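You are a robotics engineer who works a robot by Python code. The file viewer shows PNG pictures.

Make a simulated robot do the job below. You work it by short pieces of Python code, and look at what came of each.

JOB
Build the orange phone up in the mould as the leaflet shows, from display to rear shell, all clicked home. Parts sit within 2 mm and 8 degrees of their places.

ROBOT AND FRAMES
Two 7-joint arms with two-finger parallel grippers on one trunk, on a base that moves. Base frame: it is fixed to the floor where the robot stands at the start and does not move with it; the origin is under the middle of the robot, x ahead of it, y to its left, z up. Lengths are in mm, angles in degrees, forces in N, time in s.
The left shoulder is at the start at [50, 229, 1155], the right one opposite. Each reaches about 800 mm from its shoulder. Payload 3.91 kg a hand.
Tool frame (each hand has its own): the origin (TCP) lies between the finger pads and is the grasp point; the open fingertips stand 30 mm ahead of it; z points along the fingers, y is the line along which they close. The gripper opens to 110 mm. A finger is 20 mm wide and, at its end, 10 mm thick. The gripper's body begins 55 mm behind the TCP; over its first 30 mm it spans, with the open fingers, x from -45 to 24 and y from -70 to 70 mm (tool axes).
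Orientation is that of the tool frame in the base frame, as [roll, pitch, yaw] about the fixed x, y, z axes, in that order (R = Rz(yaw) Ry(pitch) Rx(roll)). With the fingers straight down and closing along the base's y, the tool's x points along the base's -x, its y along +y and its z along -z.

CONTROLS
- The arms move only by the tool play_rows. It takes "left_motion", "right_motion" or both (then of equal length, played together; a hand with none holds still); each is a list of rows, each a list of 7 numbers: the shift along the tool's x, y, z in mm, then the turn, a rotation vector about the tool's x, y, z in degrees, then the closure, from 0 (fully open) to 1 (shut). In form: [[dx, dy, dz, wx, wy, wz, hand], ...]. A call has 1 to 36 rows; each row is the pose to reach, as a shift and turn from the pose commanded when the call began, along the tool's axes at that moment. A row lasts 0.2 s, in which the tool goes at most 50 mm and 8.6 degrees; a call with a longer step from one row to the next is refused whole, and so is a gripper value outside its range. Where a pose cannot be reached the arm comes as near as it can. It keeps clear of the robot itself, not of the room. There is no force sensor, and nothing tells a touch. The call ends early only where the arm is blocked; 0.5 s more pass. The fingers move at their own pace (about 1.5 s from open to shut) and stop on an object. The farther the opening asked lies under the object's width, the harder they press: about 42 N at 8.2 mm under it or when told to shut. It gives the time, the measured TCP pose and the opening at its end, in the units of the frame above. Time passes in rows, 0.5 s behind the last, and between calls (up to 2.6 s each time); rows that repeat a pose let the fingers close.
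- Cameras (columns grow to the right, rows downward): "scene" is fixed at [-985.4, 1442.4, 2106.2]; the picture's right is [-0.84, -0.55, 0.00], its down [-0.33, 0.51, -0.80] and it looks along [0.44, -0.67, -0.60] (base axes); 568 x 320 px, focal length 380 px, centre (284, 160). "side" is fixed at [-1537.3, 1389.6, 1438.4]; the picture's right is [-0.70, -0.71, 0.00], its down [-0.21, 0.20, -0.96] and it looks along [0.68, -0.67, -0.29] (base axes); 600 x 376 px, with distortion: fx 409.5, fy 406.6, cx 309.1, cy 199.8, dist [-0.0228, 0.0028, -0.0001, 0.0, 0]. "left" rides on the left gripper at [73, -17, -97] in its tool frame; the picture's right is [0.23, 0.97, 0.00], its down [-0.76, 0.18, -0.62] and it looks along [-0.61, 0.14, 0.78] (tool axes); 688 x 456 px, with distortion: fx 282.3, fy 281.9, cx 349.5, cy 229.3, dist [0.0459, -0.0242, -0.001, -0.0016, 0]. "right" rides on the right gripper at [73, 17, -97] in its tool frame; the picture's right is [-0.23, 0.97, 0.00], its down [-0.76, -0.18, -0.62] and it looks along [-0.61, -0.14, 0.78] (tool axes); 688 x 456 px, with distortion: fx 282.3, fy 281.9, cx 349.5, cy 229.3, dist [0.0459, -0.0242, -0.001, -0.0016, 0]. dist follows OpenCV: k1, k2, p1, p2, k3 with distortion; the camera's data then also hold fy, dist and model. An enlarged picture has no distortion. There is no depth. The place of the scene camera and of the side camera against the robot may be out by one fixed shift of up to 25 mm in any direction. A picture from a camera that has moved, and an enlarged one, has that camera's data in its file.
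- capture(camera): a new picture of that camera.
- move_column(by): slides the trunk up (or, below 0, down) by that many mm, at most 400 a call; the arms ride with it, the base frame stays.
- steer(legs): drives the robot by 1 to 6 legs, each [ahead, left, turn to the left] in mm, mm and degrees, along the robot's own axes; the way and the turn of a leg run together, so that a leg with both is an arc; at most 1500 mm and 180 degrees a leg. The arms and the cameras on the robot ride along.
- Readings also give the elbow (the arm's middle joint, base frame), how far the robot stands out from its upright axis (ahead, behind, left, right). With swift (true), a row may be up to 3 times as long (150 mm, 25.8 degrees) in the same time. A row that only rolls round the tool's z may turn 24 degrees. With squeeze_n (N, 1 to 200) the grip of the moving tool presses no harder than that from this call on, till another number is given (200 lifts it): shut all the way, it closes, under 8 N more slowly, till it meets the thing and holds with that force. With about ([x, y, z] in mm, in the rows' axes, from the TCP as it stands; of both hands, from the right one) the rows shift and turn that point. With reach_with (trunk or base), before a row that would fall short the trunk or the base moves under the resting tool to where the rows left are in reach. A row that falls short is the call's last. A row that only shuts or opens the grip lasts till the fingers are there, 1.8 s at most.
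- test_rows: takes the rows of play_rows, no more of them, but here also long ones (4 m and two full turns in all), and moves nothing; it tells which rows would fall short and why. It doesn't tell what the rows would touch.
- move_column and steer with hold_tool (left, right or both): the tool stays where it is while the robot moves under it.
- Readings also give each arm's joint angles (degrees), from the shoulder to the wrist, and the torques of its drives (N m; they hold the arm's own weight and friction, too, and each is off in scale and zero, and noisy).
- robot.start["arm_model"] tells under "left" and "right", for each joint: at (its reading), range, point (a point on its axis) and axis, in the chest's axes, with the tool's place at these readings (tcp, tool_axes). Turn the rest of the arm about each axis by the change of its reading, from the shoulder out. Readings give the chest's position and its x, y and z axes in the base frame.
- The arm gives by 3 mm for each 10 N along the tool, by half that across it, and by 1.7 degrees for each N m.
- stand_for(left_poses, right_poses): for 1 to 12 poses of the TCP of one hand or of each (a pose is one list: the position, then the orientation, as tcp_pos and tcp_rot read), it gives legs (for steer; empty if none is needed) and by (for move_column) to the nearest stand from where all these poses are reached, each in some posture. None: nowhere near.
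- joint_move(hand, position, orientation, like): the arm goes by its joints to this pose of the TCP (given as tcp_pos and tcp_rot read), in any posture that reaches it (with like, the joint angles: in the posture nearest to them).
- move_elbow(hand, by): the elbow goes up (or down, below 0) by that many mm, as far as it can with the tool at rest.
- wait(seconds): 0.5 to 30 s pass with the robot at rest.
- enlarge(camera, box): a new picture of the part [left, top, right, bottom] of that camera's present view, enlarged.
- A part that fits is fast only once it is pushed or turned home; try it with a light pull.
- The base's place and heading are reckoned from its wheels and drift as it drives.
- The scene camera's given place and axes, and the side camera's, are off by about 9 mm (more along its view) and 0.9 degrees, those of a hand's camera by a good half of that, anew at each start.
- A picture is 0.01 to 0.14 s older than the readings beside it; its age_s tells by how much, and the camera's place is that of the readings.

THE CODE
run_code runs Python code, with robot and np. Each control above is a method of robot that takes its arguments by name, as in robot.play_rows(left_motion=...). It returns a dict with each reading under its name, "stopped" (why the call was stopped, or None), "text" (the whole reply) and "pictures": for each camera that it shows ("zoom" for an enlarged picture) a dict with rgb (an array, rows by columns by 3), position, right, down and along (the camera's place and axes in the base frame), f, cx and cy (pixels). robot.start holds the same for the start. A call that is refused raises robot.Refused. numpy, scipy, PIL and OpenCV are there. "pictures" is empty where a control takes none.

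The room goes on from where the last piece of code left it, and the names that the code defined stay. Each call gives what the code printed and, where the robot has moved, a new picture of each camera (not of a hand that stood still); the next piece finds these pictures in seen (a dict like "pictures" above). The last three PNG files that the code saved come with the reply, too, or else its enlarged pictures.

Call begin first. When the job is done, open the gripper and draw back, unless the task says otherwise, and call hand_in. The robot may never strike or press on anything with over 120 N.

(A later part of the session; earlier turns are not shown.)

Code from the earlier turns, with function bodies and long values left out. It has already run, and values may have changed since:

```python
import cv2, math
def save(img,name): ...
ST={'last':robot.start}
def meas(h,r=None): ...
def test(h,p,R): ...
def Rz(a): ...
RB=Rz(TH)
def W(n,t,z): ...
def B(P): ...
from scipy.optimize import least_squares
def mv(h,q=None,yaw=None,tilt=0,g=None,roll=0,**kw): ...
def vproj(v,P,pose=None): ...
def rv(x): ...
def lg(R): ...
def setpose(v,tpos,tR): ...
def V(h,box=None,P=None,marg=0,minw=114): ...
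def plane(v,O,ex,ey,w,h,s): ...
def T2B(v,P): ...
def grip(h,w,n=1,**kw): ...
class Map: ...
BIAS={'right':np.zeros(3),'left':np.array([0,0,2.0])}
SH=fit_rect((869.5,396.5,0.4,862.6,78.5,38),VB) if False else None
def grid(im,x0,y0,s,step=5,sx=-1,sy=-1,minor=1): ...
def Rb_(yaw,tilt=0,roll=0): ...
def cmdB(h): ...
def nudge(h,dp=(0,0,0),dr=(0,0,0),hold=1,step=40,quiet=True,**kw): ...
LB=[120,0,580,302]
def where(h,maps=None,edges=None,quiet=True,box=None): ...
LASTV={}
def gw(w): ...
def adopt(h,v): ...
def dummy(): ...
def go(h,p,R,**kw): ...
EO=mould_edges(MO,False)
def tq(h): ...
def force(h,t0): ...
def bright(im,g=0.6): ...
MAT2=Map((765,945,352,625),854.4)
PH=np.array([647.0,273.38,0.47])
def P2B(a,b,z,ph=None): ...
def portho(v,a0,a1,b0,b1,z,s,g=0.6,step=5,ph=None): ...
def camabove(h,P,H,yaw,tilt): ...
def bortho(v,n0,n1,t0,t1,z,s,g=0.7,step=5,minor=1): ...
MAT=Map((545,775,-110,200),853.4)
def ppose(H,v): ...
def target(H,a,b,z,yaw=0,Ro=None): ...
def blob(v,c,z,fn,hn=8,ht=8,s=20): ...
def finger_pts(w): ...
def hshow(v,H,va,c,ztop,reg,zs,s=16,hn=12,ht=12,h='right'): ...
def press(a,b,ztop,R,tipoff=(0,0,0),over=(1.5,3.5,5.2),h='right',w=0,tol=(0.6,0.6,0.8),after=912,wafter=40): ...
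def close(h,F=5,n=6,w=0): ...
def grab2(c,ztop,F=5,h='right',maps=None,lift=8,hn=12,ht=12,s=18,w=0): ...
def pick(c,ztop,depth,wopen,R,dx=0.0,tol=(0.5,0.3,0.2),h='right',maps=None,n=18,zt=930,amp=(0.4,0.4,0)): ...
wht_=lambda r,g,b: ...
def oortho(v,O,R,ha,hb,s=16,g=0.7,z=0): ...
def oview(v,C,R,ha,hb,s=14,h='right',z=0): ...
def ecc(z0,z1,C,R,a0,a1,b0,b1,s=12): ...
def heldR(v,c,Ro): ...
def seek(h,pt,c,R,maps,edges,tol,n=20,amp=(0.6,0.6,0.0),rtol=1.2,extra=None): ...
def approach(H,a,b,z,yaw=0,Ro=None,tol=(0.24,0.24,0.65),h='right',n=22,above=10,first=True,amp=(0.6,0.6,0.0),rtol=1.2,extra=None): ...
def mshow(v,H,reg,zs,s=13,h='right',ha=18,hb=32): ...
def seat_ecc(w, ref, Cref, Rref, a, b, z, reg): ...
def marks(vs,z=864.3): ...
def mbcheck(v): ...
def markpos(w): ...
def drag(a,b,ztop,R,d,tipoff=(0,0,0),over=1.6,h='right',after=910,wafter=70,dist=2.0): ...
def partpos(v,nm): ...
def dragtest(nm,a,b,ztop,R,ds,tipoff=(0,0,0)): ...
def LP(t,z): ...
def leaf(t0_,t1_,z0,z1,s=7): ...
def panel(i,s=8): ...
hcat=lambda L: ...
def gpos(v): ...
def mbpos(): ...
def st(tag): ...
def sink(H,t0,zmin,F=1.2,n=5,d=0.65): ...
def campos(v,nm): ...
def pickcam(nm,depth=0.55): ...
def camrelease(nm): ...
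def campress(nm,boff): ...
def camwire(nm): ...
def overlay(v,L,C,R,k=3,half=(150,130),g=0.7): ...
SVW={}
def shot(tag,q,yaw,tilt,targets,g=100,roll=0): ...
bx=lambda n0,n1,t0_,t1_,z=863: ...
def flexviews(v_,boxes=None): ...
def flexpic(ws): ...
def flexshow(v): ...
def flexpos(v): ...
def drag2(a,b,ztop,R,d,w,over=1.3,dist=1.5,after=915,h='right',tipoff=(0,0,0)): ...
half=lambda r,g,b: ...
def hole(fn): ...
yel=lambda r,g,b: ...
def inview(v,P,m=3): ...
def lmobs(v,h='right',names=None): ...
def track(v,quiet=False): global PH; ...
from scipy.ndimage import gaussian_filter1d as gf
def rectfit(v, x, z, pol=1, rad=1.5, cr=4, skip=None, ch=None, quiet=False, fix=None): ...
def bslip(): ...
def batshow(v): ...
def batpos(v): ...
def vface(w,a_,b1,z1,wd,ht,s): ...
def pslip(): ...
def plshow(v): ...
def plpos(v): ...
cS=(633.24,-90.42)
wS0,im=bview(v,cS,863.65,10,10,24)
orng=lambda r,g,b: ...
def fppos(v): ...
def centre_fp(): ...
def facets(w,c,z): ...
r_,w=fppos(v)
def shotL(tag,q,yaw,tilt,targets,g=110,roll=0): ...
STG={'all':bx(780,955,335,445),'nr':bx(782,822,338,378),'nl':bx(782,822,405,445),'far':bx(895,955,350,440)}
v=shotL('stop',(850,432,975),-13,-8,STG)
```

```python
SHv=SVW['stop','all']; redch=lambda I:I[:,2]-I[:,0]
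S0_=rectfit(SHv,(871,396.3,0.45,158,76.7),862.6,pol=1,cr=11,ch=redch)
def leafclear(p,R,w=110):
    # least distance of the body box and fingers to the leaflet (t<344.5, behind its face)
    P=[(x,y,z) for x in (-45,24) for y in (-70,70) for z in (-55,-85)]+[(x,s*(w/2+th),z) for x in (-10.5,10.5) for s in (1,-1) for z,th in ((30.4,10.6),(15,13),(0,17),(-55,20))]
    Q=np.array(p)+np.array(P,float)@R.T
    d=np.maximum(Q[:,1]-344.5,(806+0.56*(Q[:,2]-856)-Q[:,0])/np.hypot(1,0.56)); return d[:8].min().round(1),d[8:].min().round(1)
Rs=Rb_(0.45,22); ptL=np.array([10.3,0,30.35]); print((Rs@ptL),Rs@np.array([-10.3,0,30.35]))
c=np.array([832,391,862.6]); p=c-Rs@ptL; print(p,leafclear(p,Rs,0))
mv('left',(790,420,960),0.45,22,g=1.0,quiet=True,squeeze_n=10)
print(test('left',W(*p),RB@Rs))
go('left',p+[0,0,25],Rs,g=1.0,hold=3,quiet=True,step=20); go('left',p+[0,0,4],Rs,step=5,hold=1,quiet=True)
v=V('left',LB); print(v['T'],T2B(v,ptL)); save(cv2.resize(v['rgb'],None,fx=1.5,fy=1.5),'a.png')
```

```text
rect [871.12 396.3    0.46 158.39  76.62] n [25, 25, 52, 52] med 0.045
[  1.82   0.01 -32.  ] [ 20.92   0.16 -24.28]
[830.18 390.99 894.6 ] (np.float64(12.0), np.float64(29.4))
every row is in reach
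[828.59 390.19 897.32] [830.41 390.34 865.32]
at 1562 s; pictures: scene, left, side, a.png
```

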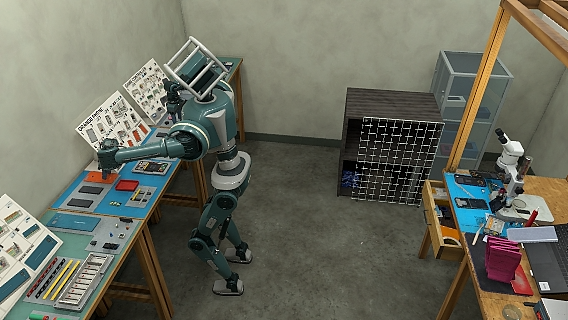

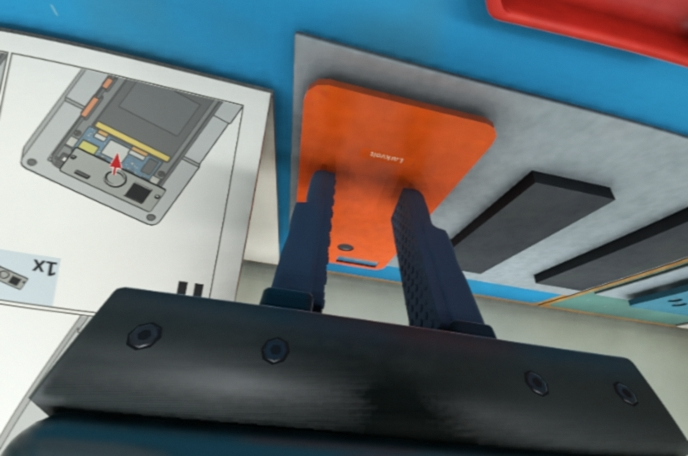

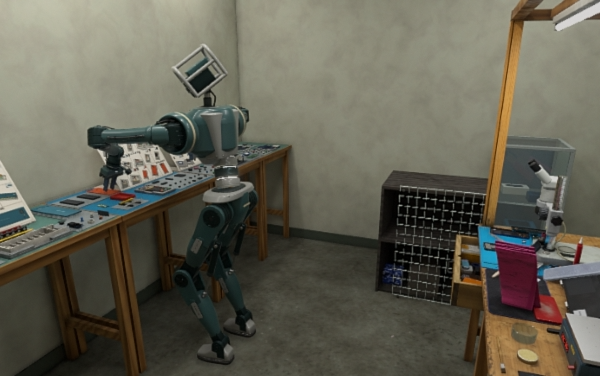

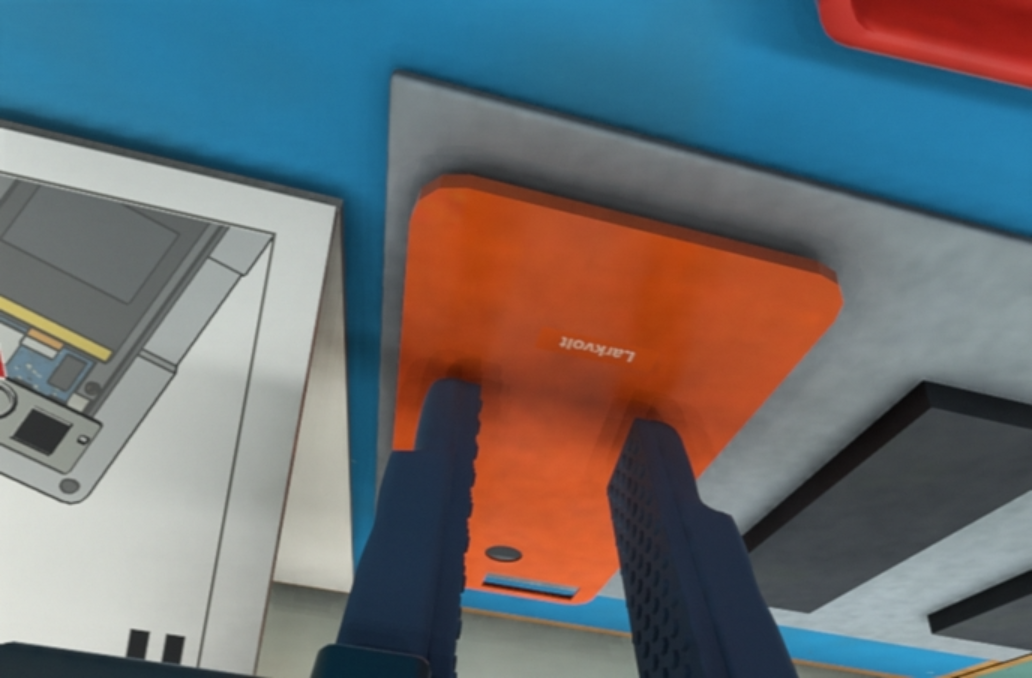

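```python
r=grip('left',0,8); print(r['left_grip_width'])
SVW['sob','nr']=V('left',P=bx(786,815,352,440))
t0=tq('left')
def stL(tag,pt=ptL):
    p_,R_=meas('left'); q=B(p_)+(RB.T@R_)@pt; F=force('left',t0); print(tag,q,'cmd',cmdB('left')[0]+cmdB('left')[1]@pt,'F',F); return q,F
for k_ in range(8):
    nudge('left',(0,0,-0.9),step=1); q,F=stL('down')
    if F[2]>2.2: break
dummy()
```

```text
0.0
down [829.8  390.43 864.4 ] cmd [832.  391.  865.7] F [-0.97  0.52  1.17]
down [829.8  390.43 864.3 ] cmd [832.  391.  864.8] F [-0.05  0.17  0.38]
down [829.47 392.57 863.7 ] cmd [832.  391.  863.9] F [-0.23  0.22  0.54]
down [831.07 392.93 862.6 ] cmd [832. 391. 863.] F [-0.93  0.46  1.1 ]
down [831.07 392.93 862.6 ] cmd [832.  391.  862.1] F [ 0.11 -0.    0.02]
down [829.74 391.01 861.2 ] cmd [832.  391.  861.2] F [-0.95  0.71  1.23]
down [829.81 390.93 861.11] cmd [832.  391.  860.3] F [-0.69  0.6   2.58]
at 1569 s; pictures: scene, left, side
```

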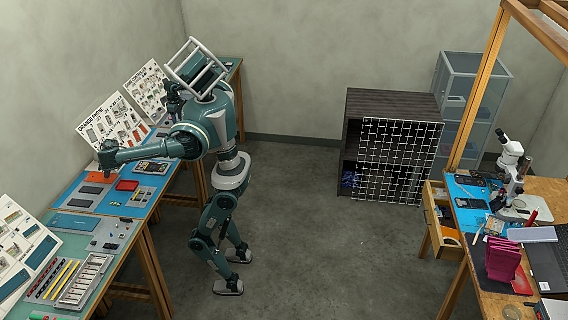

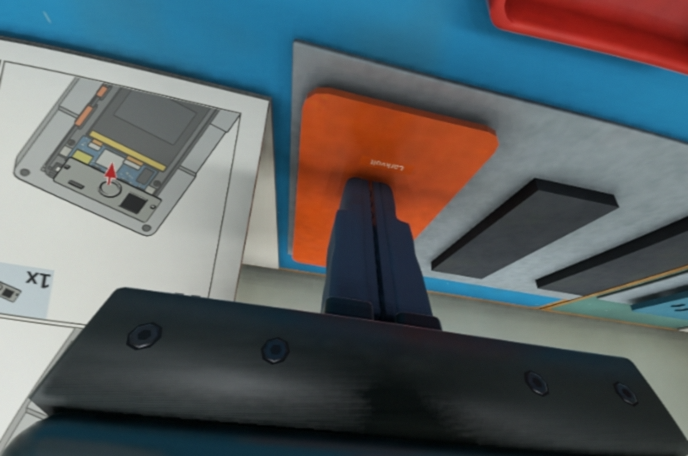

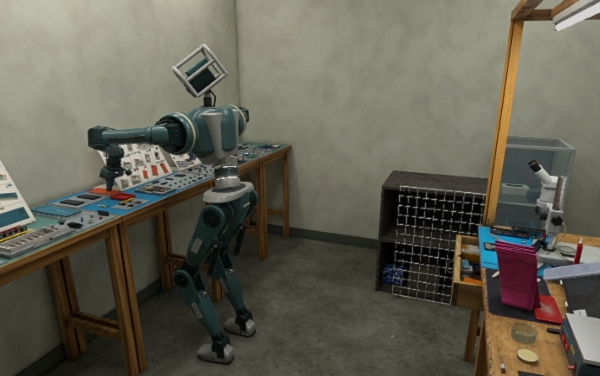

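```python
nudge('left',(0,0,-1.0),step=1); q,F=stL('down'); q0=q.copy()
if F[2]>2.5:
    for k_ in range(5):
        nudge('left',(0,2.0,0),step=1.0); q,F=stL('slide')
        if q[1]-q0[1]>8.5 or abs(F[1])>6: break
    nudge('left',(0,0,8),step=4)
dummy()
```

```text
down [829.81 390.93 861.11] cmd [832.  391.  859.3] F [-0.61  0.91  4.67]
slide [831.03 392.07 861.31] cmd [832.  393.  859.3] F [-0.55 -1.66  4.07]
slide [831.14 395.47 861.6 ] cmd [832.  395.  859.3] F [ 0.16 -1.4   4.37]
slide [830.72 396.05 861.6 ] cmd [832.  397.  859.3] F [-0.02 -1.82  4.44]
slide [830.81 399.09 861.1 ] cmd [832.  399.  859.3] F [ 1.16 -1.9   3.65]
slide [831.13 400.49 861.  ] cmd [832.  401.  859.3] F [ 0.55 -1.86  4.47]
at 1574 s; pictures: scene, left, side
```

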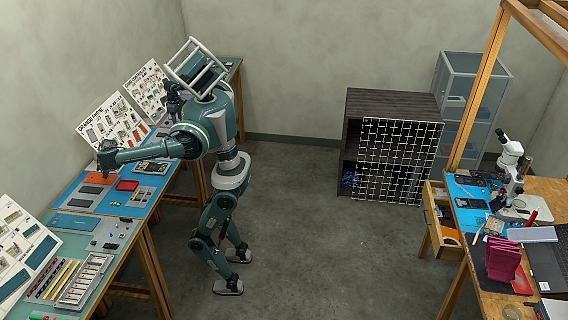

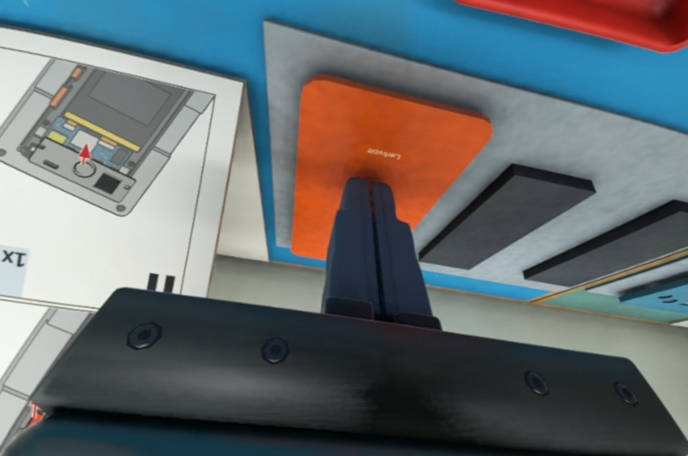

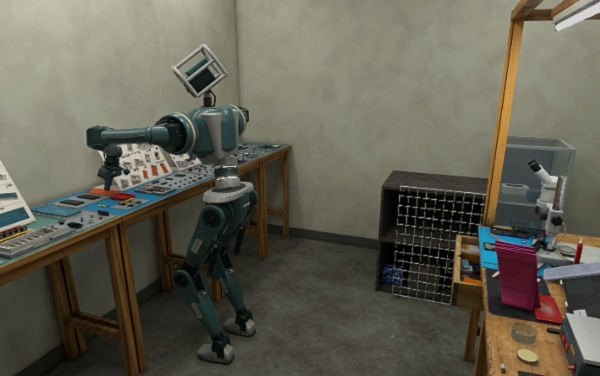

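```python
nudge('left',(-15,0,35),step=15)
def shotP(tag,q,yaw,tilt,targets,g=110,h='left'):
    mv(h,q,yaw,tilt,g=gw(g),hold=3,quiet=True,squeeze_n=200)
    for k_,P_ in targets.items(): SVW[tag,k_]=V(h,P=P_)
    w=SVW[tag,k_]; print(tag,w['T'],w['pos']); return w
STG={'all':bx(785,955,360,450),'nr':bx(786,826,360,400),'nl':bx(786,826,410,450),'far':bx(900,955,365,447)}
shotP('sobl',(790,412,915),-13,12,STG)
shotP('stop',(860,440,975),-13,-10,STG)
shotP('stop2',(935,450,985),-13,-21,STG) if 0 else None
S1_=rectfit(SVW['stop','all'],(871.5,406,0.45,158.3,76.6),862.6,pol=1,cr=11,ch=redch,rad=3)
Cs=np.array([S1_[0],S1_[1],862.6]); Rsh=Rz(S1_[2])
save(np.vstack([grid(bright(plane(SVW['stop','far'],Cs+Rsh@np.array([82,42,0]),-Rsh[:,1],-Rsh[:,0],84,46,14),0.8),42,82,14),grid(bright(plane(SVW['sobl','nl'],Cs+Rsh@np.array([-S1_[3]/2,42,4]),-Rsh[:,1],(0,0,-1),42,14,28),0.8),42,4,28)]),'a.png')
```

```text
sobl [788.27 412.89 914.31] [695.49 410.59 986.55]
stop [859.12 440.77 974.97] [ 799.1   431.07 1075.65]
  rect [871.   405.65   0.34 158.37  76.68] n [25, 25, 52, 52] med 0.026
at 1578 s; pictures: scene, left, side, a.png
```

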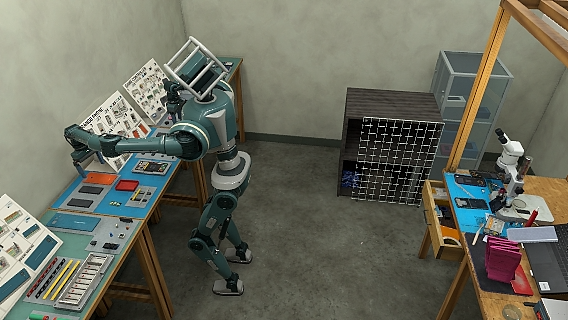

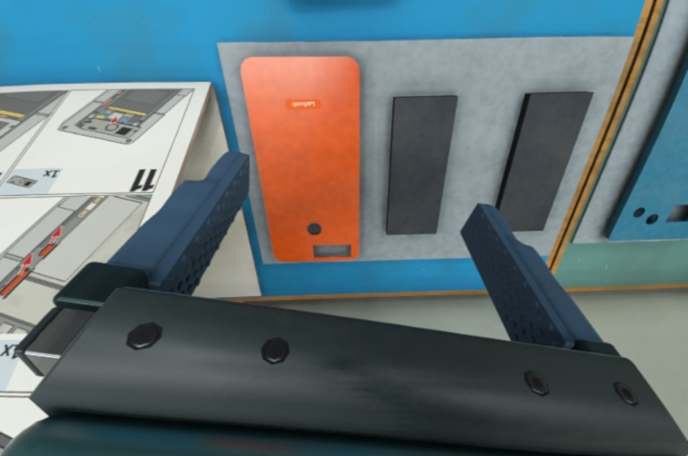

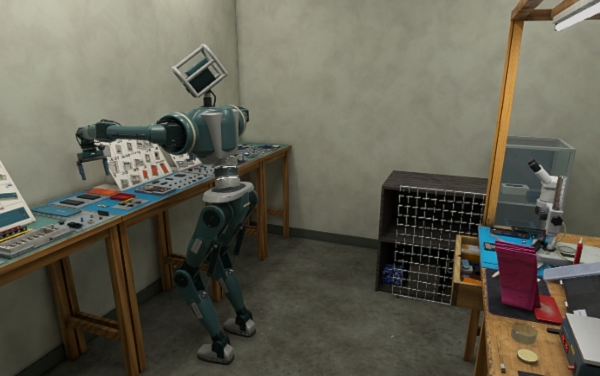

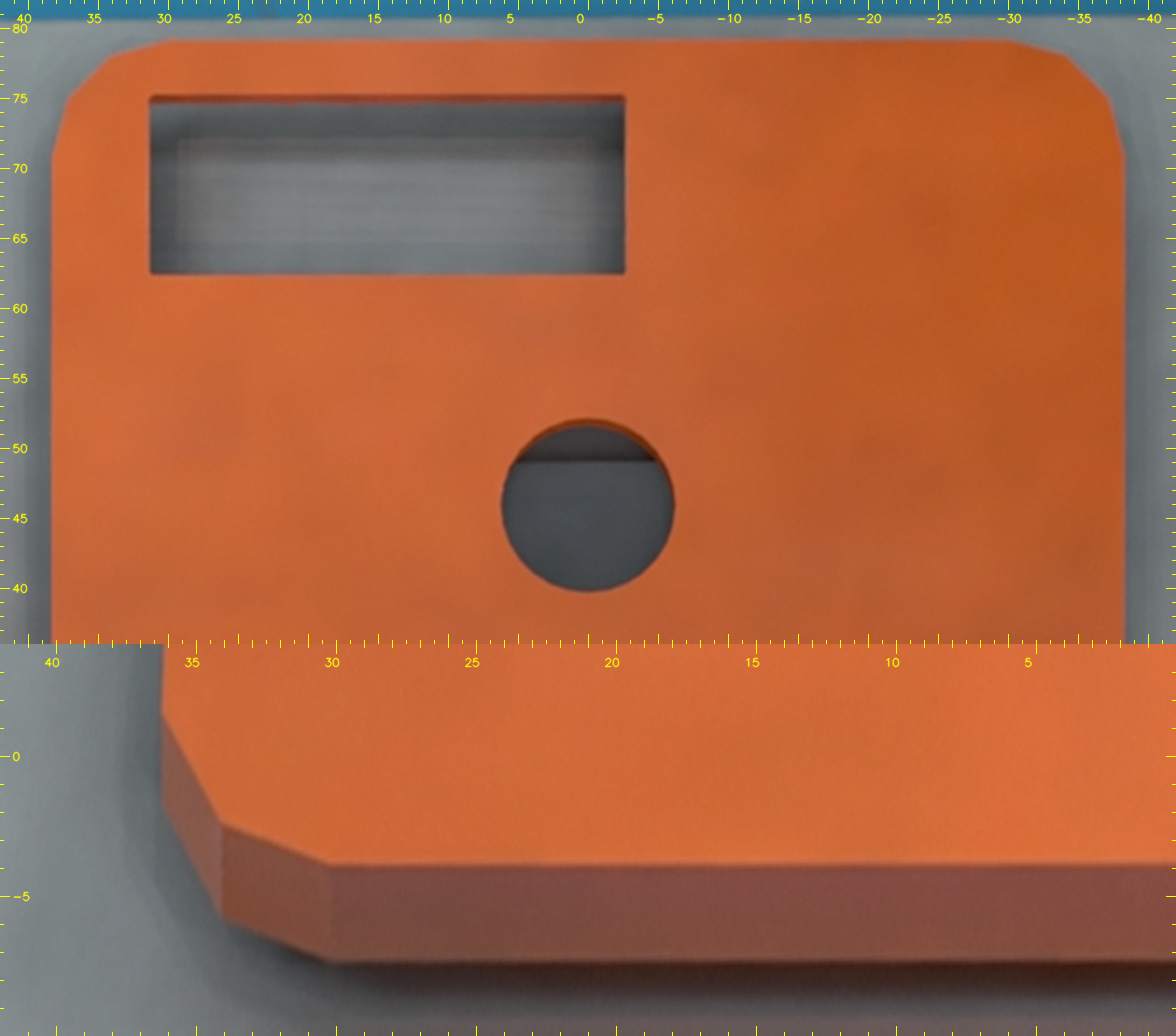

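```python
def shellpts(m,holes=True):
    L,Wd,Hs,th,ha,hr,wa,wl,wb,ww=m; E=[]
    for sg in (1,-1):
        for u in np.linspace(-Wd/2+10.5,Wd/2-10.5,15): E.append(((sg*L/2,u),(sg,0),Hs,'a%+d'%sg))
        for u in np.linspace(-L/2+10.5,L/2-10.5,36): E.append(((u,sg*Wd/2),(0,sg),Hs,'b%+d'%sg))
    if holes:
        for t_ in np.radians(np.arange(0,360,20)): E.append(((ha+hr*np.cos(t_),hr*np.sin(t_)),(-np.cos(t_),-np.sin(t_)),th,'hole'))
        for sg in (1,-1):
            for u in np.linspace(-ww/2+2,ww/2-2,9): E.append(((wa+sg*wl/2,wb+u),(-sg,0),th,'wa'))
            for u in np.linspace(-wl/2+2.5,wl/2-2.5,4): E.append(((wa+u,wb+sg*ww/2),(0,-sg),th,'wb'))
    return E
def shellP(m,C,R,pos,holes=True):
    E=shellpts(m,holes); P=np.array([e[0]+(0,) for e in E],float); N=np.array([e[1]+(0,) for e in E],float); cl=(pos-C)@R
    P[:,2]=-np.array([e[2] for e in E])*(((cl-P)*N).sum(1)>0); return P,N,[e[3] for e in E]
def shellobs(v,m,C,R,rad,holes=True,skip=None):
    P,N,K=shellP(m,C,R,v['pos'],holes); O=[]; f=v['rgb'].astype('f4'); ch=f[...,0]-f[...,2]; ss=np.arange(-rad-.7,rad+.71,0.04)
    for i in range(len(P)):
        if skip and skip(P[i],K[i]): continue
        T_=np.array([-N[i,1],N[i,0],0]); hw=0.3 if K[i]=='hole' else 1.2
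        G=C+(P[i]+ss[None,:,None]*N[i]+np.linspace(-hw,hw,5)[:,None,None]*T_)@R.T
        if not inview(v,G): continue
        uv=vproj(v,G).astype('f4'); I=cv2.remap(ch,uv[...,0],uv[...,1],cv2.INTER_LINEAR).mean(0); d=-gf(I,3,order=1); j=17+np.argmax(d[17:-17])
        if not(17<j<len(ss)-18): continue
        inn,out=I[j-15],I[j+15]
        if inn<25 or out>0.45*inn: continue
        rgb=cv2.remap(f,uv[2:3,min(j+17,len(ss)-1):min(j+17,len(ss)-1)+1,0],uv[2:3,min(j+17,len(ss)-1):min(j+17,len(ss)-1)+1,1],cv2.INTER_LINEAR)[0,0]
        if rgb[0]<75 and rgb[2]>1.3*rgb[0]+4 and rgb[1]<0.85*rgb[2] and rgb[2]<125: continue   # finger
        k_=np.arange(j-15,j+16); s_=ss[j-15]+0.04*np.clip((I[k_]-out)/(inn-out),0,1).sum()-0.02
        dd=C+R@(P[i]+s_*N[i])-v['pos']; O.append((i,dd/np.linalg.norm(dd)))
    return O
def shellfit(groups,m,poses,freem=(),rads=(4,1.2,0.6),holes=True,skip=None,quiet=False,wrot=0.03):
    # groups: list of lists of views (each group shares one camera pose and one shell pose)
    m=np.array(m,float); poses=[(np.array(C,float),R) for C,R in poses]
    for rad in rads:
        OO=[[o for v in g for o in shellobs(v,m,C,R,rad,holes,skip)] for g,(C,R) in zip(groups,poses)]
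        def f(x):
            mm=m.copy(); mm[list(freem)]+=x[6*len(groups):]; out=[]
            for k,(g,(C,R),O) in enumerate(zip(groups,poses,OO)):
                C2=C+x[6*k:6*k+3]; R2=rv(x[6*k+3:6*k+6])@R; pos=g[0]['pos']; P,N,K=shellP(mm,C,R,pos,holes); idx=[o[0] for o in O]
                d=np.array([o[1] for o in O])@R2; cl=(pos-C2)@R2; Q=cl+d*((P[idx,2]-cl[2])/d[:,2])[:,None]
                out+=[((Q-P[idx])*N[idx]).sum(1),x[6*k:6*k+3]*0.003,x[6*k+3:6*k+6]*wrot]
            return np.concatenate(out+[x[6*len(groups):]*0.01])
        s=least_squares(f,np.zeros(6*len(groups)+len(freem)),loss='cauchy',f_scale=max(0.08,rad*0.2)); x=s.x
        m[list(freem)]+=x[6*len(groups):]; poses=[(C+x[6*k:6*k+3],rv(x[6*k+3:6*k+6])@R) for k,(C,R) in enumerate(poses)]
    if not quiet:
        print('  shell n',[len(O) for O in OO],'med %.3f'%np.median(abs(s.fun)),m if len(freem) else '')
        for C,R in poses: print('    ',C,lg(R))
    return m,poses
SM=np.array([158.7,76.8,3.5,0.8,46.25,6.2,69.25,12.9,14.375,34.2])
G1=[SVW['stop',k] for k in STG]; G2=[SVW['sobl',k] for k in STG]
m1,ps=shellfit([G1],SM,[(Cs,Rsh)],freem=(0,1,3,5,7,8,9))
m2,ps2=shellfit([G1,G2],m1,[ps[0],(Cs+[-1.5,0,-2],Rsh)],freem=(0,1,2,3,5,7,8,9))
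m3,ps3=shellfit([G1,G2],m2,ps2,freem=(0,1,2,3,5,6,7,8,9),rads=(0.6,))
```

```text
shell n [264] med 0.021 [159.42  77.16   3.5    0.77  46.25   6.23  69.25  12.99  14.4   34.39]
     [871.49 405.47 861.17] [0.01 0.01 0.34]
  shell n [264, 252] med 0.023 [158.2   76.53   0.19   2.32  46.25   6.5   69.25  13.95  14.25  34.39]
     [870.94 405.68 862.89] [-0.04  0.06  0.32]
     [869.21 405.45 861.18] [-0.06  0.02  0.35]
  shell n [264, 252] med 0.024 [158.01  76.44   0.13   2.3   46.25   6.52  69.16  13.91  14.24  34.35]
     [870.86 405.71 863.13] [-0.02  0.05  0.32]
     [868.97 405.46 861.33] [-0.07  0.01  0.35]
at 1578 s; pictures: none, as the robot has not moved
```

```python
SM=m1.copy(); SM[2]=0.0     # outer edges: always the top edge
def skipfar(P,K): return K in('hole','wa','wb') and P[2]<-0.1
_,pA=shellfit([G1],SM,ps,skip=None,rads=(0.6,))
_,pB=shellfit([G2],SM,[(np.array([869.7,405.4,859.8]),Rsh)],skip=skipfar,rads=(3,1.2,0.6))
mB,_=shellfit([G2],SM,pB,skip=skipfar,rads=(0.6,),freem=(0,1))
C,R=pB[0]
def shoverlay(v,C,R,k=2):
    im=cv2.resize(v['rgb'],None,fx=k,fy=k,interpolation=cv2.INTER_CUBIC); P,N,K=shellP(SM,C,R,v['pos'])
    for uv in vproj(v,C+P@R.T): cv2.circle(im,tuple(np.round((uv*k+(k-1)/2)*8).astype(int).tolist()),10,(0,255,0),-1,cv2.LINE_AA,3)
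    return im[::-1,::-1]
save(shoverlay(SVW['sobl','all'],C,R),'a.png')
save(grid(bright(plane(SVW['sobl','nl'],C+R@np.array([-SM[0]/2,42,3]),-R[:,1],-R[:,2],42,9,28),0.8),42,3,28),'b.png')
```

```text
shell n [264] med 0.021 
     [871.49 405.48 861.17] [0.01 0.01 0.34]
  shell n [221] med 0.021 
     [870.51 405.4  860.16] [-0.05 -0.04  0.34]
  shell n [221] med 0.021 [159.43  77.01   0.     0.77  46.25   6.23  69.25  12.99  14.4   34.39]
     [870.27 405.42 860.38] [-0.06  0.03  0.34]
at 1578 s; pictures: a.png, b.png
```

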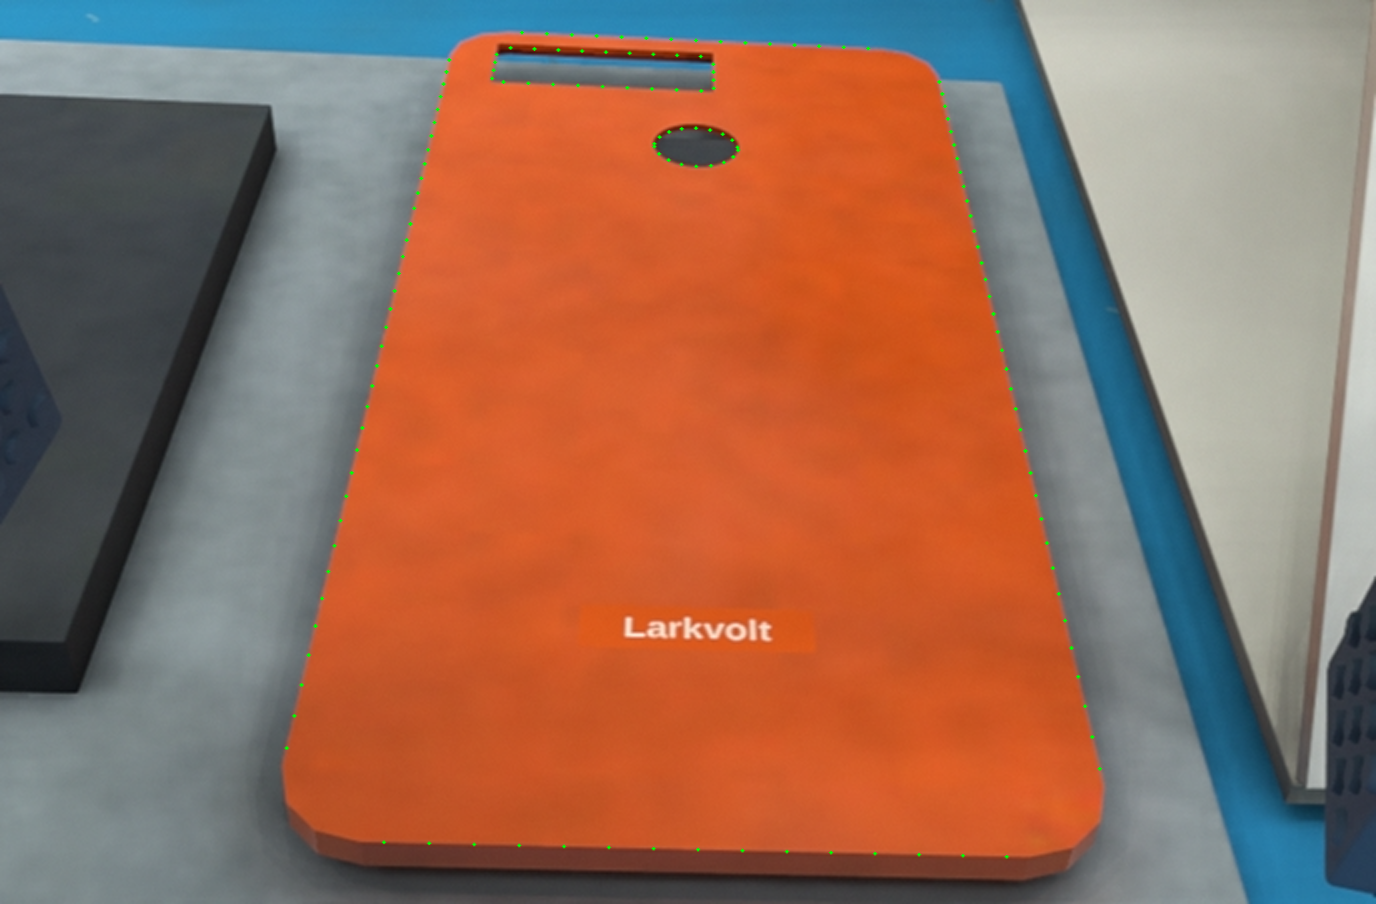

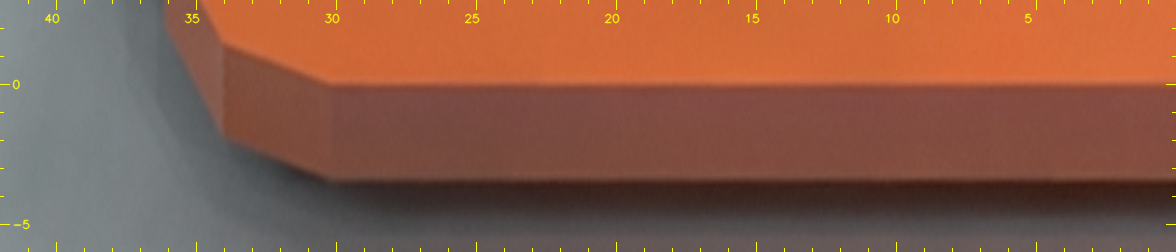

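```python
Cs0=np.array([870.5,405.4,860.5]); Rs0=Rz(0.34)
where_old=where
def shellviews(h,C,R):
    cs=lambda a0,a1:[C+R@np.array([a_,b_,0]) for a_ in (a0,a1) for b_ in (-42,42)]
    return [V(h,P=cs(-86,-20)),V(h,P=cs(-20,84))]
def where(h,maps=None,edges=None,quiet=True,box=None):
    if not isinstance(maps,str): return where_old(h,maps,edges,quiet,box)
    g=shellviews(h,Cs0,Rs0); _,ps=shellfit([g],SM,[(Cs0,Rs0)],skip=skipfar,rads=(4,1.2,0.6),quiet=True); C,R=ps[0]
    n_=sum(len(shellobs(v,SM,C,R,0.4,True,skipfar)) for v in g)
    M=Rs0@R.T
    for v in g: setpose(v,Cs0+M@(v['T']-C),M@v['TR'])
    v=g[0]; v['ok']=n_>60; v['n']=n_; v['g']=g; LASTV[h]=v; return v
Rg_=Rb_(0.34,9); ptg=np.array([0,-0.3,30.35]); g_=Cs0+Rs0@np.array([-52,0,-2.4]); p=g_-Rg_@ptg
print(p,leafclear(p,Rg_,83))
mv('left',(800,420,950),0.34,9,g=gw(83),quiet=True)
go('left',p+[-3,0,22],Rg_,g=gw(83),hold=3,quiet=True,step=15)
v=where('left','shell'); print(v['n'],v['T'],'e',p+[-3,0,22]-v['T'],lg(Rg_@v['TR'].T),ST['last']['left_grip_width']); adopt('left',v)
go('left',p+[0,0,8],Rg_,hold=1,quiet=True,step=5)
v=where('left','shell'); print(v['n'],v['T'],'e',p+[0,0,8]-v['T'],lg(Rg_@v['TR'].T)); adopt('left',v)
save(np.vstack([shoverlay(w,Cs0,Rs0,1) for w in v['g']]),'a.png')
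```

```text
[813.75 405.36 888.08] (np.float64(7.3), np.float64(2.4))
125 [808.86 405.98 910.06] e [ 1.89 -0.61  0.01] [-0.24  0.09  0.14] 82.7
121 [814.07 405.95 896.61] e [-0.32 -0.59 -0.54] [-0.22  0.06 -0.43]
at 1581 s; pictures: scene, left, side, a.png
```

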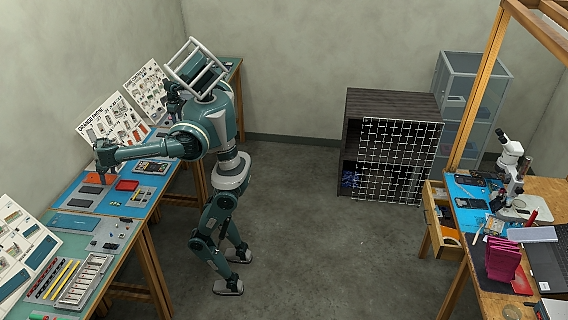

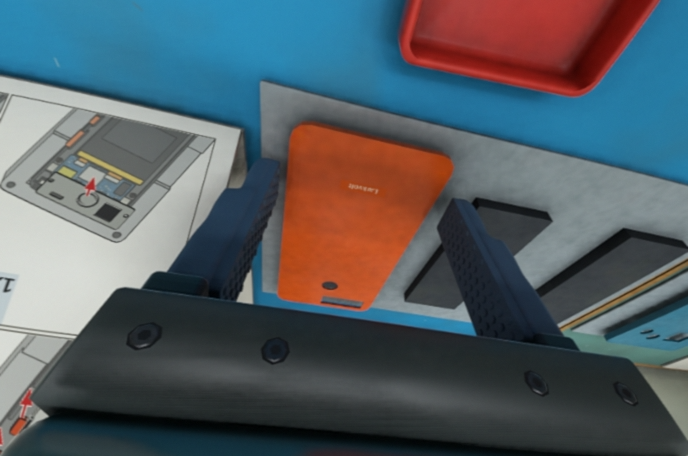

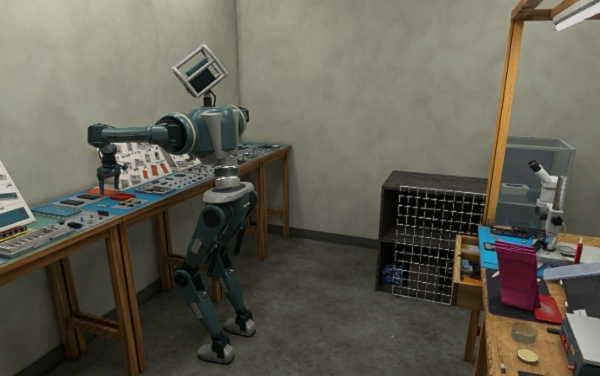

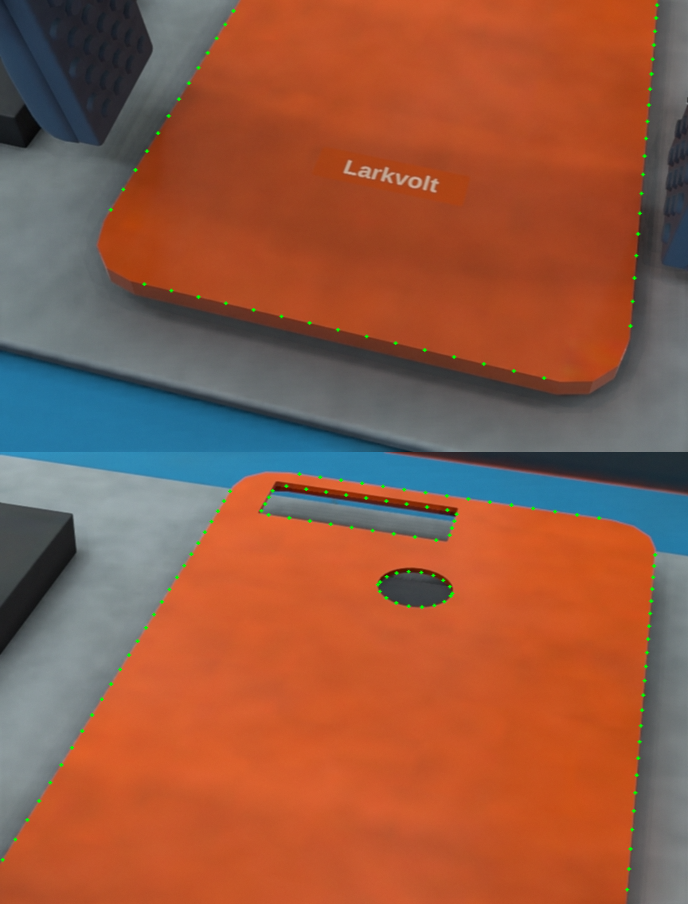

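```python
t0=tq('left')
go('left',p+[0,0,0.5],Rg_,hold=1,quiet=True,step=3)
v,ok,i=seek('left',ptg,g_,Rg_,'shell',[],np.array((1.5,0.6,0.3)),24,(0.3,0.4,0),0.5)
print(ok,i,v['n'],g_-T2B(v,ptg),lg(Rg_@v['TR'].T),force('left',t0))
save(np.vstack([shoverlay(w,Cs0,Rs0,1) for w in v['g']]),'a.png')
```

```text
not within tol [[-0.94 -0.79 -2.75  1.22  1.13  0.89  0.74  0.42  0.42 -0.87 -0.01 -1.38 -6.24]
 [ 0.31  0.61 -2.74  0.75  0.61  0.67  0.94  0.63  0.42  0.12 -0.08 -1.11 -5.2 ]
 [-0.3   0.99  3.11 -1.28 -0.25 -0.39 -0.25 -0.37 -0.54 -0.3   0.1   1.71  7.88]
 [ 0.05 -0.16  0.97 -0.19 -0.25 -0.28 -0.27 -0.25 -0.23  0.1   0.1   0.25  1.39]]
False 12 57 [-6.24 -5.2   7.88] [2.22 2.88 1.39] [ 0.64 -0.08 -0.46]
at 1589 s; pictures: scene, left, side, a.png
```

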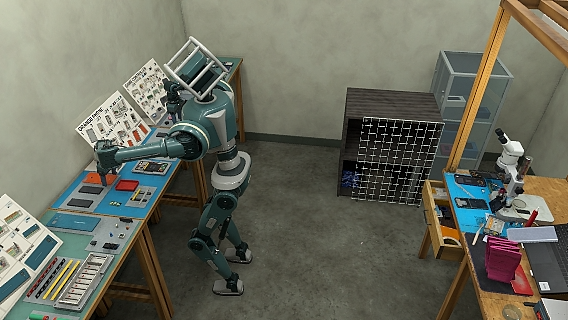

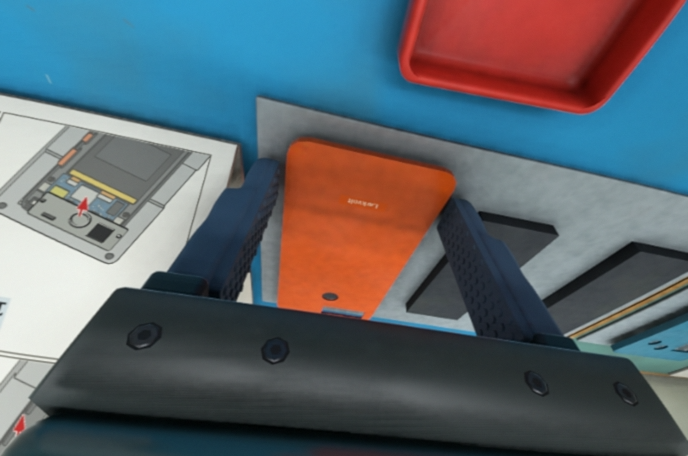

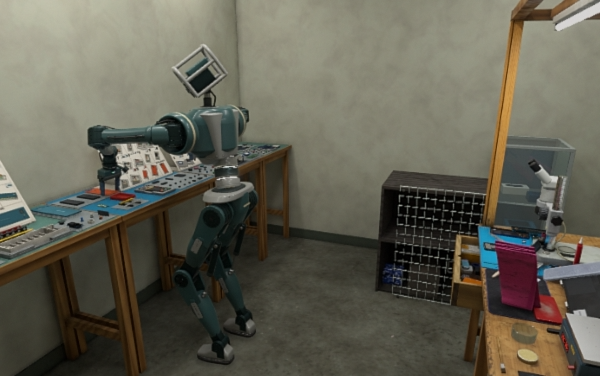

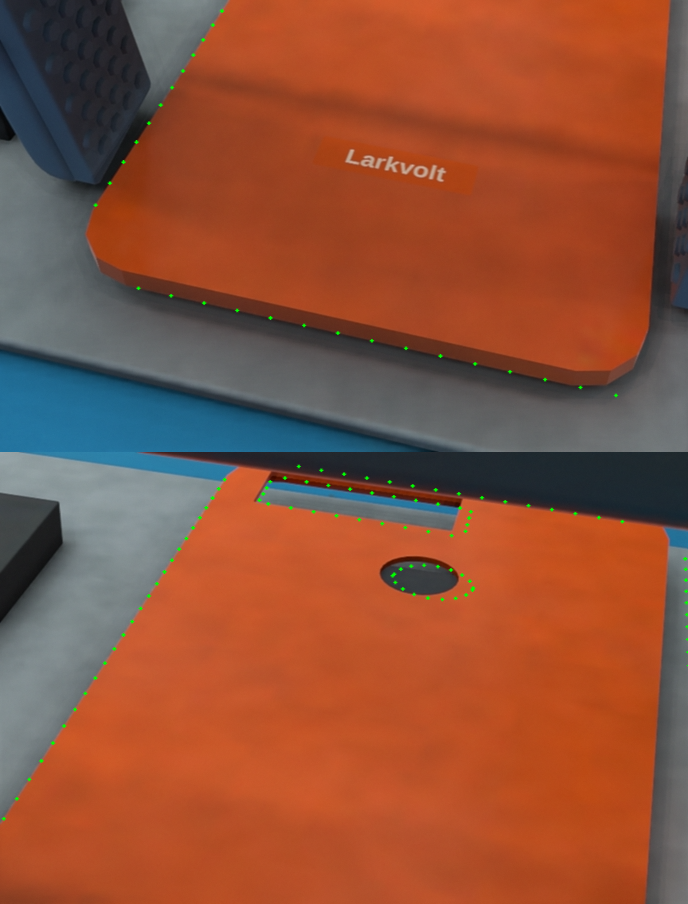

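```python
def shellobs(v,m,C,R,rad,holes=True,skip=None):
    P,N,K=shellP(m,C,R,v['pos'],holes); O=[]; f=v['rgb'].astype('f4'); ss=np.arange(-rad-.7,rad+.71,0.04)
    for i in range(len(P)):
        if skip and skip(P[i],K[i]): continue
        T_=np.array([-N[i,1],N[i,0],0]); hw=0.3 if K[i]=='hole' else 1.2
        G=C+(P[i]+ss[None,:,None]*N[i]+np.linspace(-hw,hw,5)[:,None,None]*T_)@R.T
        if not inview(v,G): continue
        uv=vproj(v,G).astype('f4'); c3=cv2.remap(f,uv[...,0],uv[...,1],cv2.INTER_LINEAR).mean(0); I=c3[:,0]-c3[:,2]; J=I/(c3[:,0]+c3[:,2]+20)
        k=np.where((J[:-1]>0.13)&(J[1:]<=0.13))[0]; k=k[(k>17)&(k<len(ss)-19)]
        if len(k)!=1: continue
        j=k[0]; d=-gf(I,3,order=1); j=j-8+np.argmax(d[j-8:j+6])
        if not(15<j<len(ss)-18): continue
        inn,out=I[j-14],I[j+14]
        if inn<20 or J[j+14]>0.08: continue
        rgb=c3[j+17]
        if rgb[0]<75 and rgb[2]>1.3*rgb[0]+4 and rgb[1]<0.85*rgb[2] and rgb[2]<125: continue   # finger
        k_=np.arange(j-14,j+15); s_=ss[j-14]+0.04*np.clip((I[k_]-out)/(inn-out),0,1).sum()-0.02
        dd=C+R@(P[i]+s_*N[i])-v['pos']; O.append((i,dd/np.linalg.norm(dd)))
    return O
SM[2]=3.5
def skipfar(P,K): return (K in('hole','wa','wb') and P[2]<-0.1) or P[0]>72
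print('check'); shellfit([G2],SM,pB,skip=skipfar,rads=(1.2,0.6),wrot=0.1)
def where(h,maps=None,edges=None,quiet=True,box=None):
    if not isinstance(maps,str): return where_old(h,maps,edges,quiet,box)
    g=shellviews(h,Cs0,Rs0); _,ps=shellfit([g],SM,[(Cs0,Rs0)],skip=skipfar,rads=(4,2,1,0.6),quiet=True,wrot=0.3); C,R=ps[0]
    n_=sum(len(shellobs(v,SM,C,R,0.4,True,skipfar)) for v in g); M=Rs0@R.T; ok=n_>85 and abs(C-Cs0).max()<3.5 and abs(lg(M)).max()<0.8
    if ok:
        for v in g: setpose(v,Cs0+M@(v['T']-C),M@v['TR'])
    v=g[0]; v['ok']=ok; v['n']=n_; v['g']=g; v['d']=np.r_[C-Cs0,lg(M)]; LASTV[h]=v; return v
v=where('left','shell'); print(v['ok'],v['n'],v['d'],g_-T2B(v,ptg),lg(Rg_@v['TR'].T))
save(np.vstack([shoverlay(w,Cs0,Rs0,1) for w in v['g']]),'a.png')
```

```text
check
  shell n [176] med 0.023 
     [870.51 405.39 860.17] [ 0.03 -0.06  0.34]
True 113 [ 0.81  0.03  0.53  0.08 -0.03  0.04] [ 2.12 -0.16 -0.12] [0.09 0.43 0.05]
at 1589 s; pictures: a.png
```

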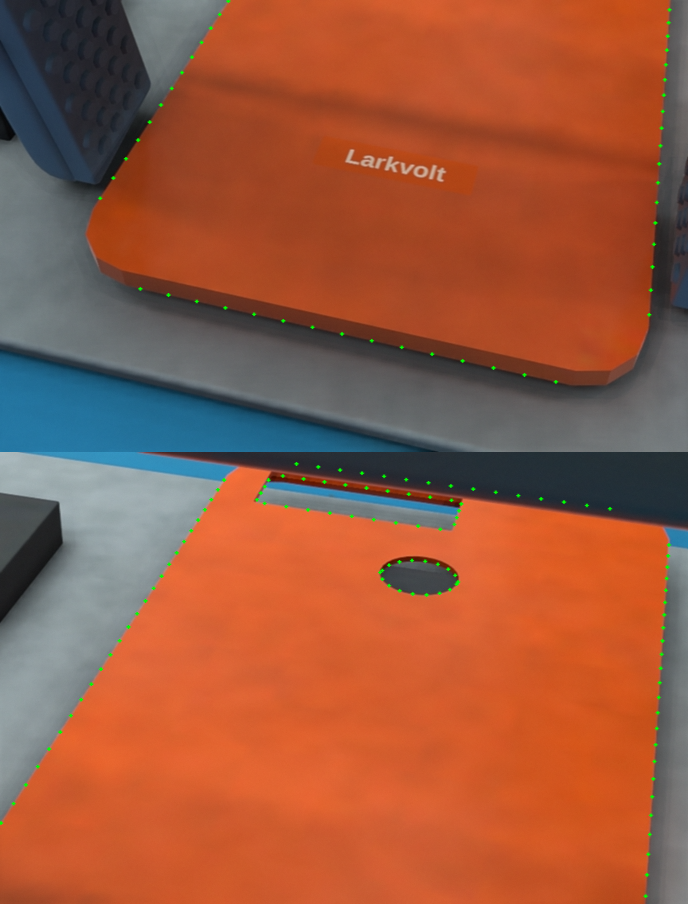

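```python
def inshell(H,quiet=False,holes=True,skip=None,rads=(1.5,0.8,0.6)):
    # shell pose in the tool frame, from the left camera
    p_,R_=meas('left'); T=B(p_); TR=RB.T@R_; C=T+TR@H[0]; R=TR@H[1]
    g=shellviews('left',C,R)
    for v in g: setpose(v,T,TR)
    _,ps=shellfit([g],SM,[(C,R)],skip=skip or skipfar,rads=rads,quiet=True,wrot=0.05,holes=holes); C2,R2=ps[0]
    n_=sum(len(shellobs(v,SM,C2,R2,0.4,holes,skip or skipfar)) for v in g)
    if not quiet: print('  in hand: moved',(C2-C)@R,lg(R.T@R2),'n',n_,'w',ST['last']['left_grip_width'])
    return ((C2-T)@TR,TR.T@R2),g,(C2,R2)
HSh=heldR(v,Cs0,Rs0)
close('left',16,n=7); HSh,g,_=inshell(HSh); print(HSh[0])
z0_=B(meas('left')[0])[2]; nudge('left',(0,0,3),step=1.0); H2,g,_=inshell(HSh); print('rose',B(meas('left')[0])[2]-z0_)
nudge('left',(0,0,0),hold=8); H2,g,cr=inshell(HSh)
save(np.vstack([shoverlay(w,*cr,1) for w in g]),'a.png')
```

```text
closed w 76.5
  in hand: moved [0.25 0.16 0.2 ] [-0.51 -0.1  -0.17] n 111 w 76.5
[-54.04  -0.26  36.8 ]
  in hand: moved [ 0.01 -0.    0.01] [-0.01 -0.02 -0.01] n 106 w 76.5
rose 2.7999999999999545
  in hand: moved [ 0.04 -0.    0.  ] [ 0.01 -0.04 -0.02] n 105 w 76.5
at 1594 s; pictures: scene, left, side, a.png
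```

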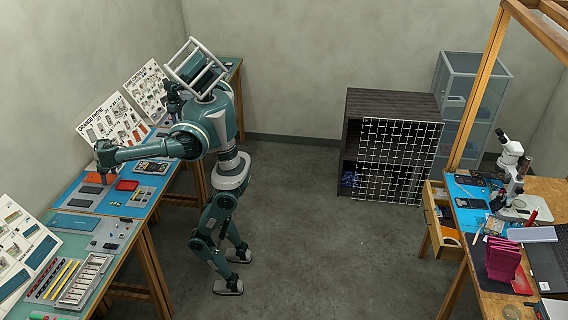

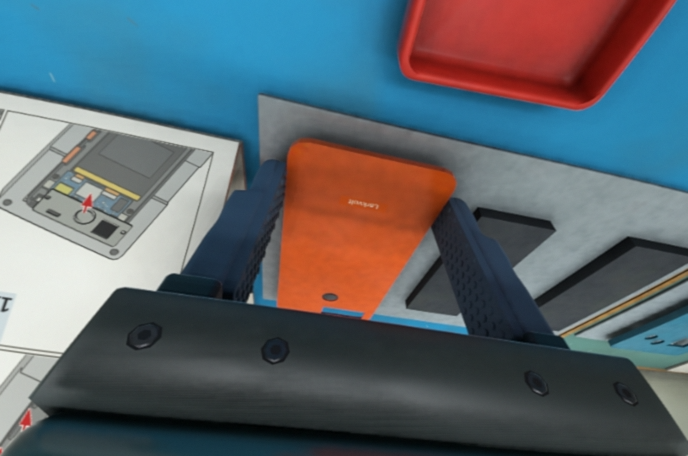

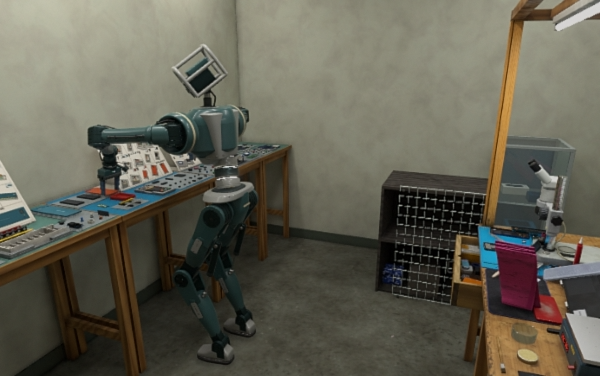

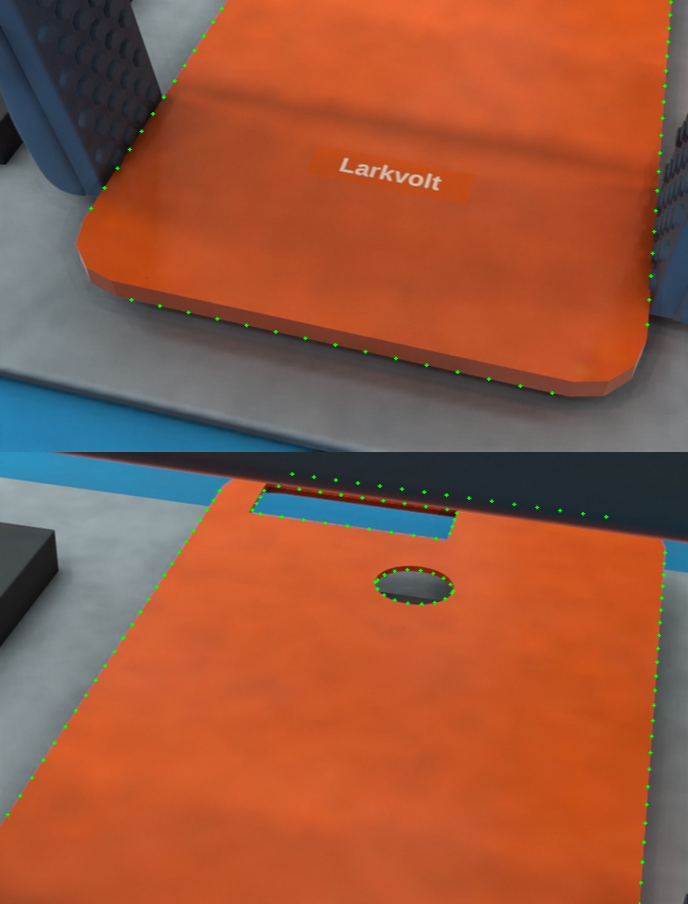

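```python
nudge('left',(0,1,10),step=3); nudge('left',(-10,4,35),step=10); H2,g,cr=inshell(HSh)
p0,R0=cmdB('left'); ZS=869.4
p,R=target(HSh,0,0,ZS); print(p,lg(R@R0.T))
go('left',(p[0]+10,p0[1],p0[2]),R0,step=22,quiet=True)
go('left',(p[0],p[1],p0[2]),R,step=22,quiet=True)
go('left',p+[0,0,14],R,step=8,hold=2,quiet=True)
H2,g,cr=inshell(HSh,holes=False)
v=where('left',[MAT],EO,quiet=False); print(v['ok'],ppose(H2,v)); dummy()
```

```text
in hand: moved [ 0.04 -0.   -0.02] [ 0.09  0.03 -0.01] n 106 w 76.5
[587.37 273.64 896.96] [-0.04  0.04  0.29]
  in hand: moved [-0.04  0.   -0.02] [ 0.01  0.03 -0.01] n 89 w 76.5
  loc T [587.59 274.2  912.55] d [ 0.88  0.09  0.44 -0.04 -0.01  0.05] sd [0.06 0.05 0.06] n 43 45 med 0.070
True (array([  0.21,  -0.04, 885.01]), array([-0.56, -0.01, -0.33]))
at 1602 s; pictures: scene, left, side
```

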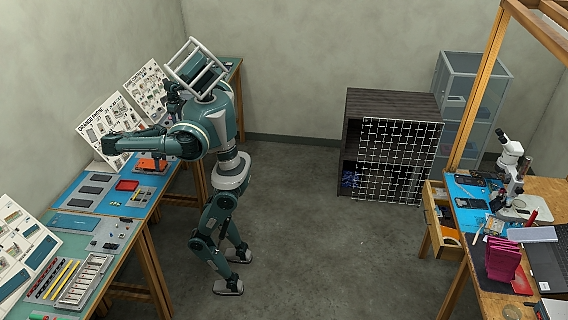

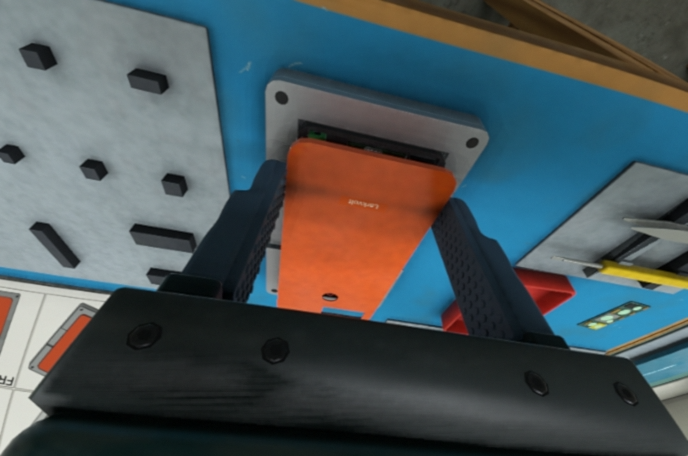

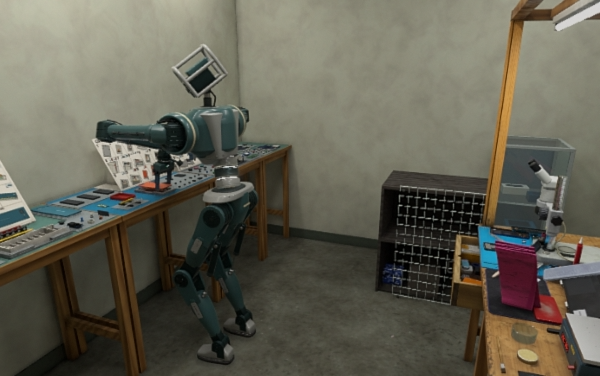

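```python
q=camabove('right',P2B(58,0,865),172,13,-12); print(q)
mv('right',(750,60,980),13,-12,g=gw(100),quiet=True)
print(test('right',W(*q),RB@Rb_(13,-12)))
print(ST['last']['left_elbow'] if 'left_elbow' in ST['last'] else [k for k in ST['last']])
```

```text
[761.1  275.45 926.71]
every row is in reach
[331.8, 759.8, 1200.7]
at 1604 s; pictures: scene, right, side
```

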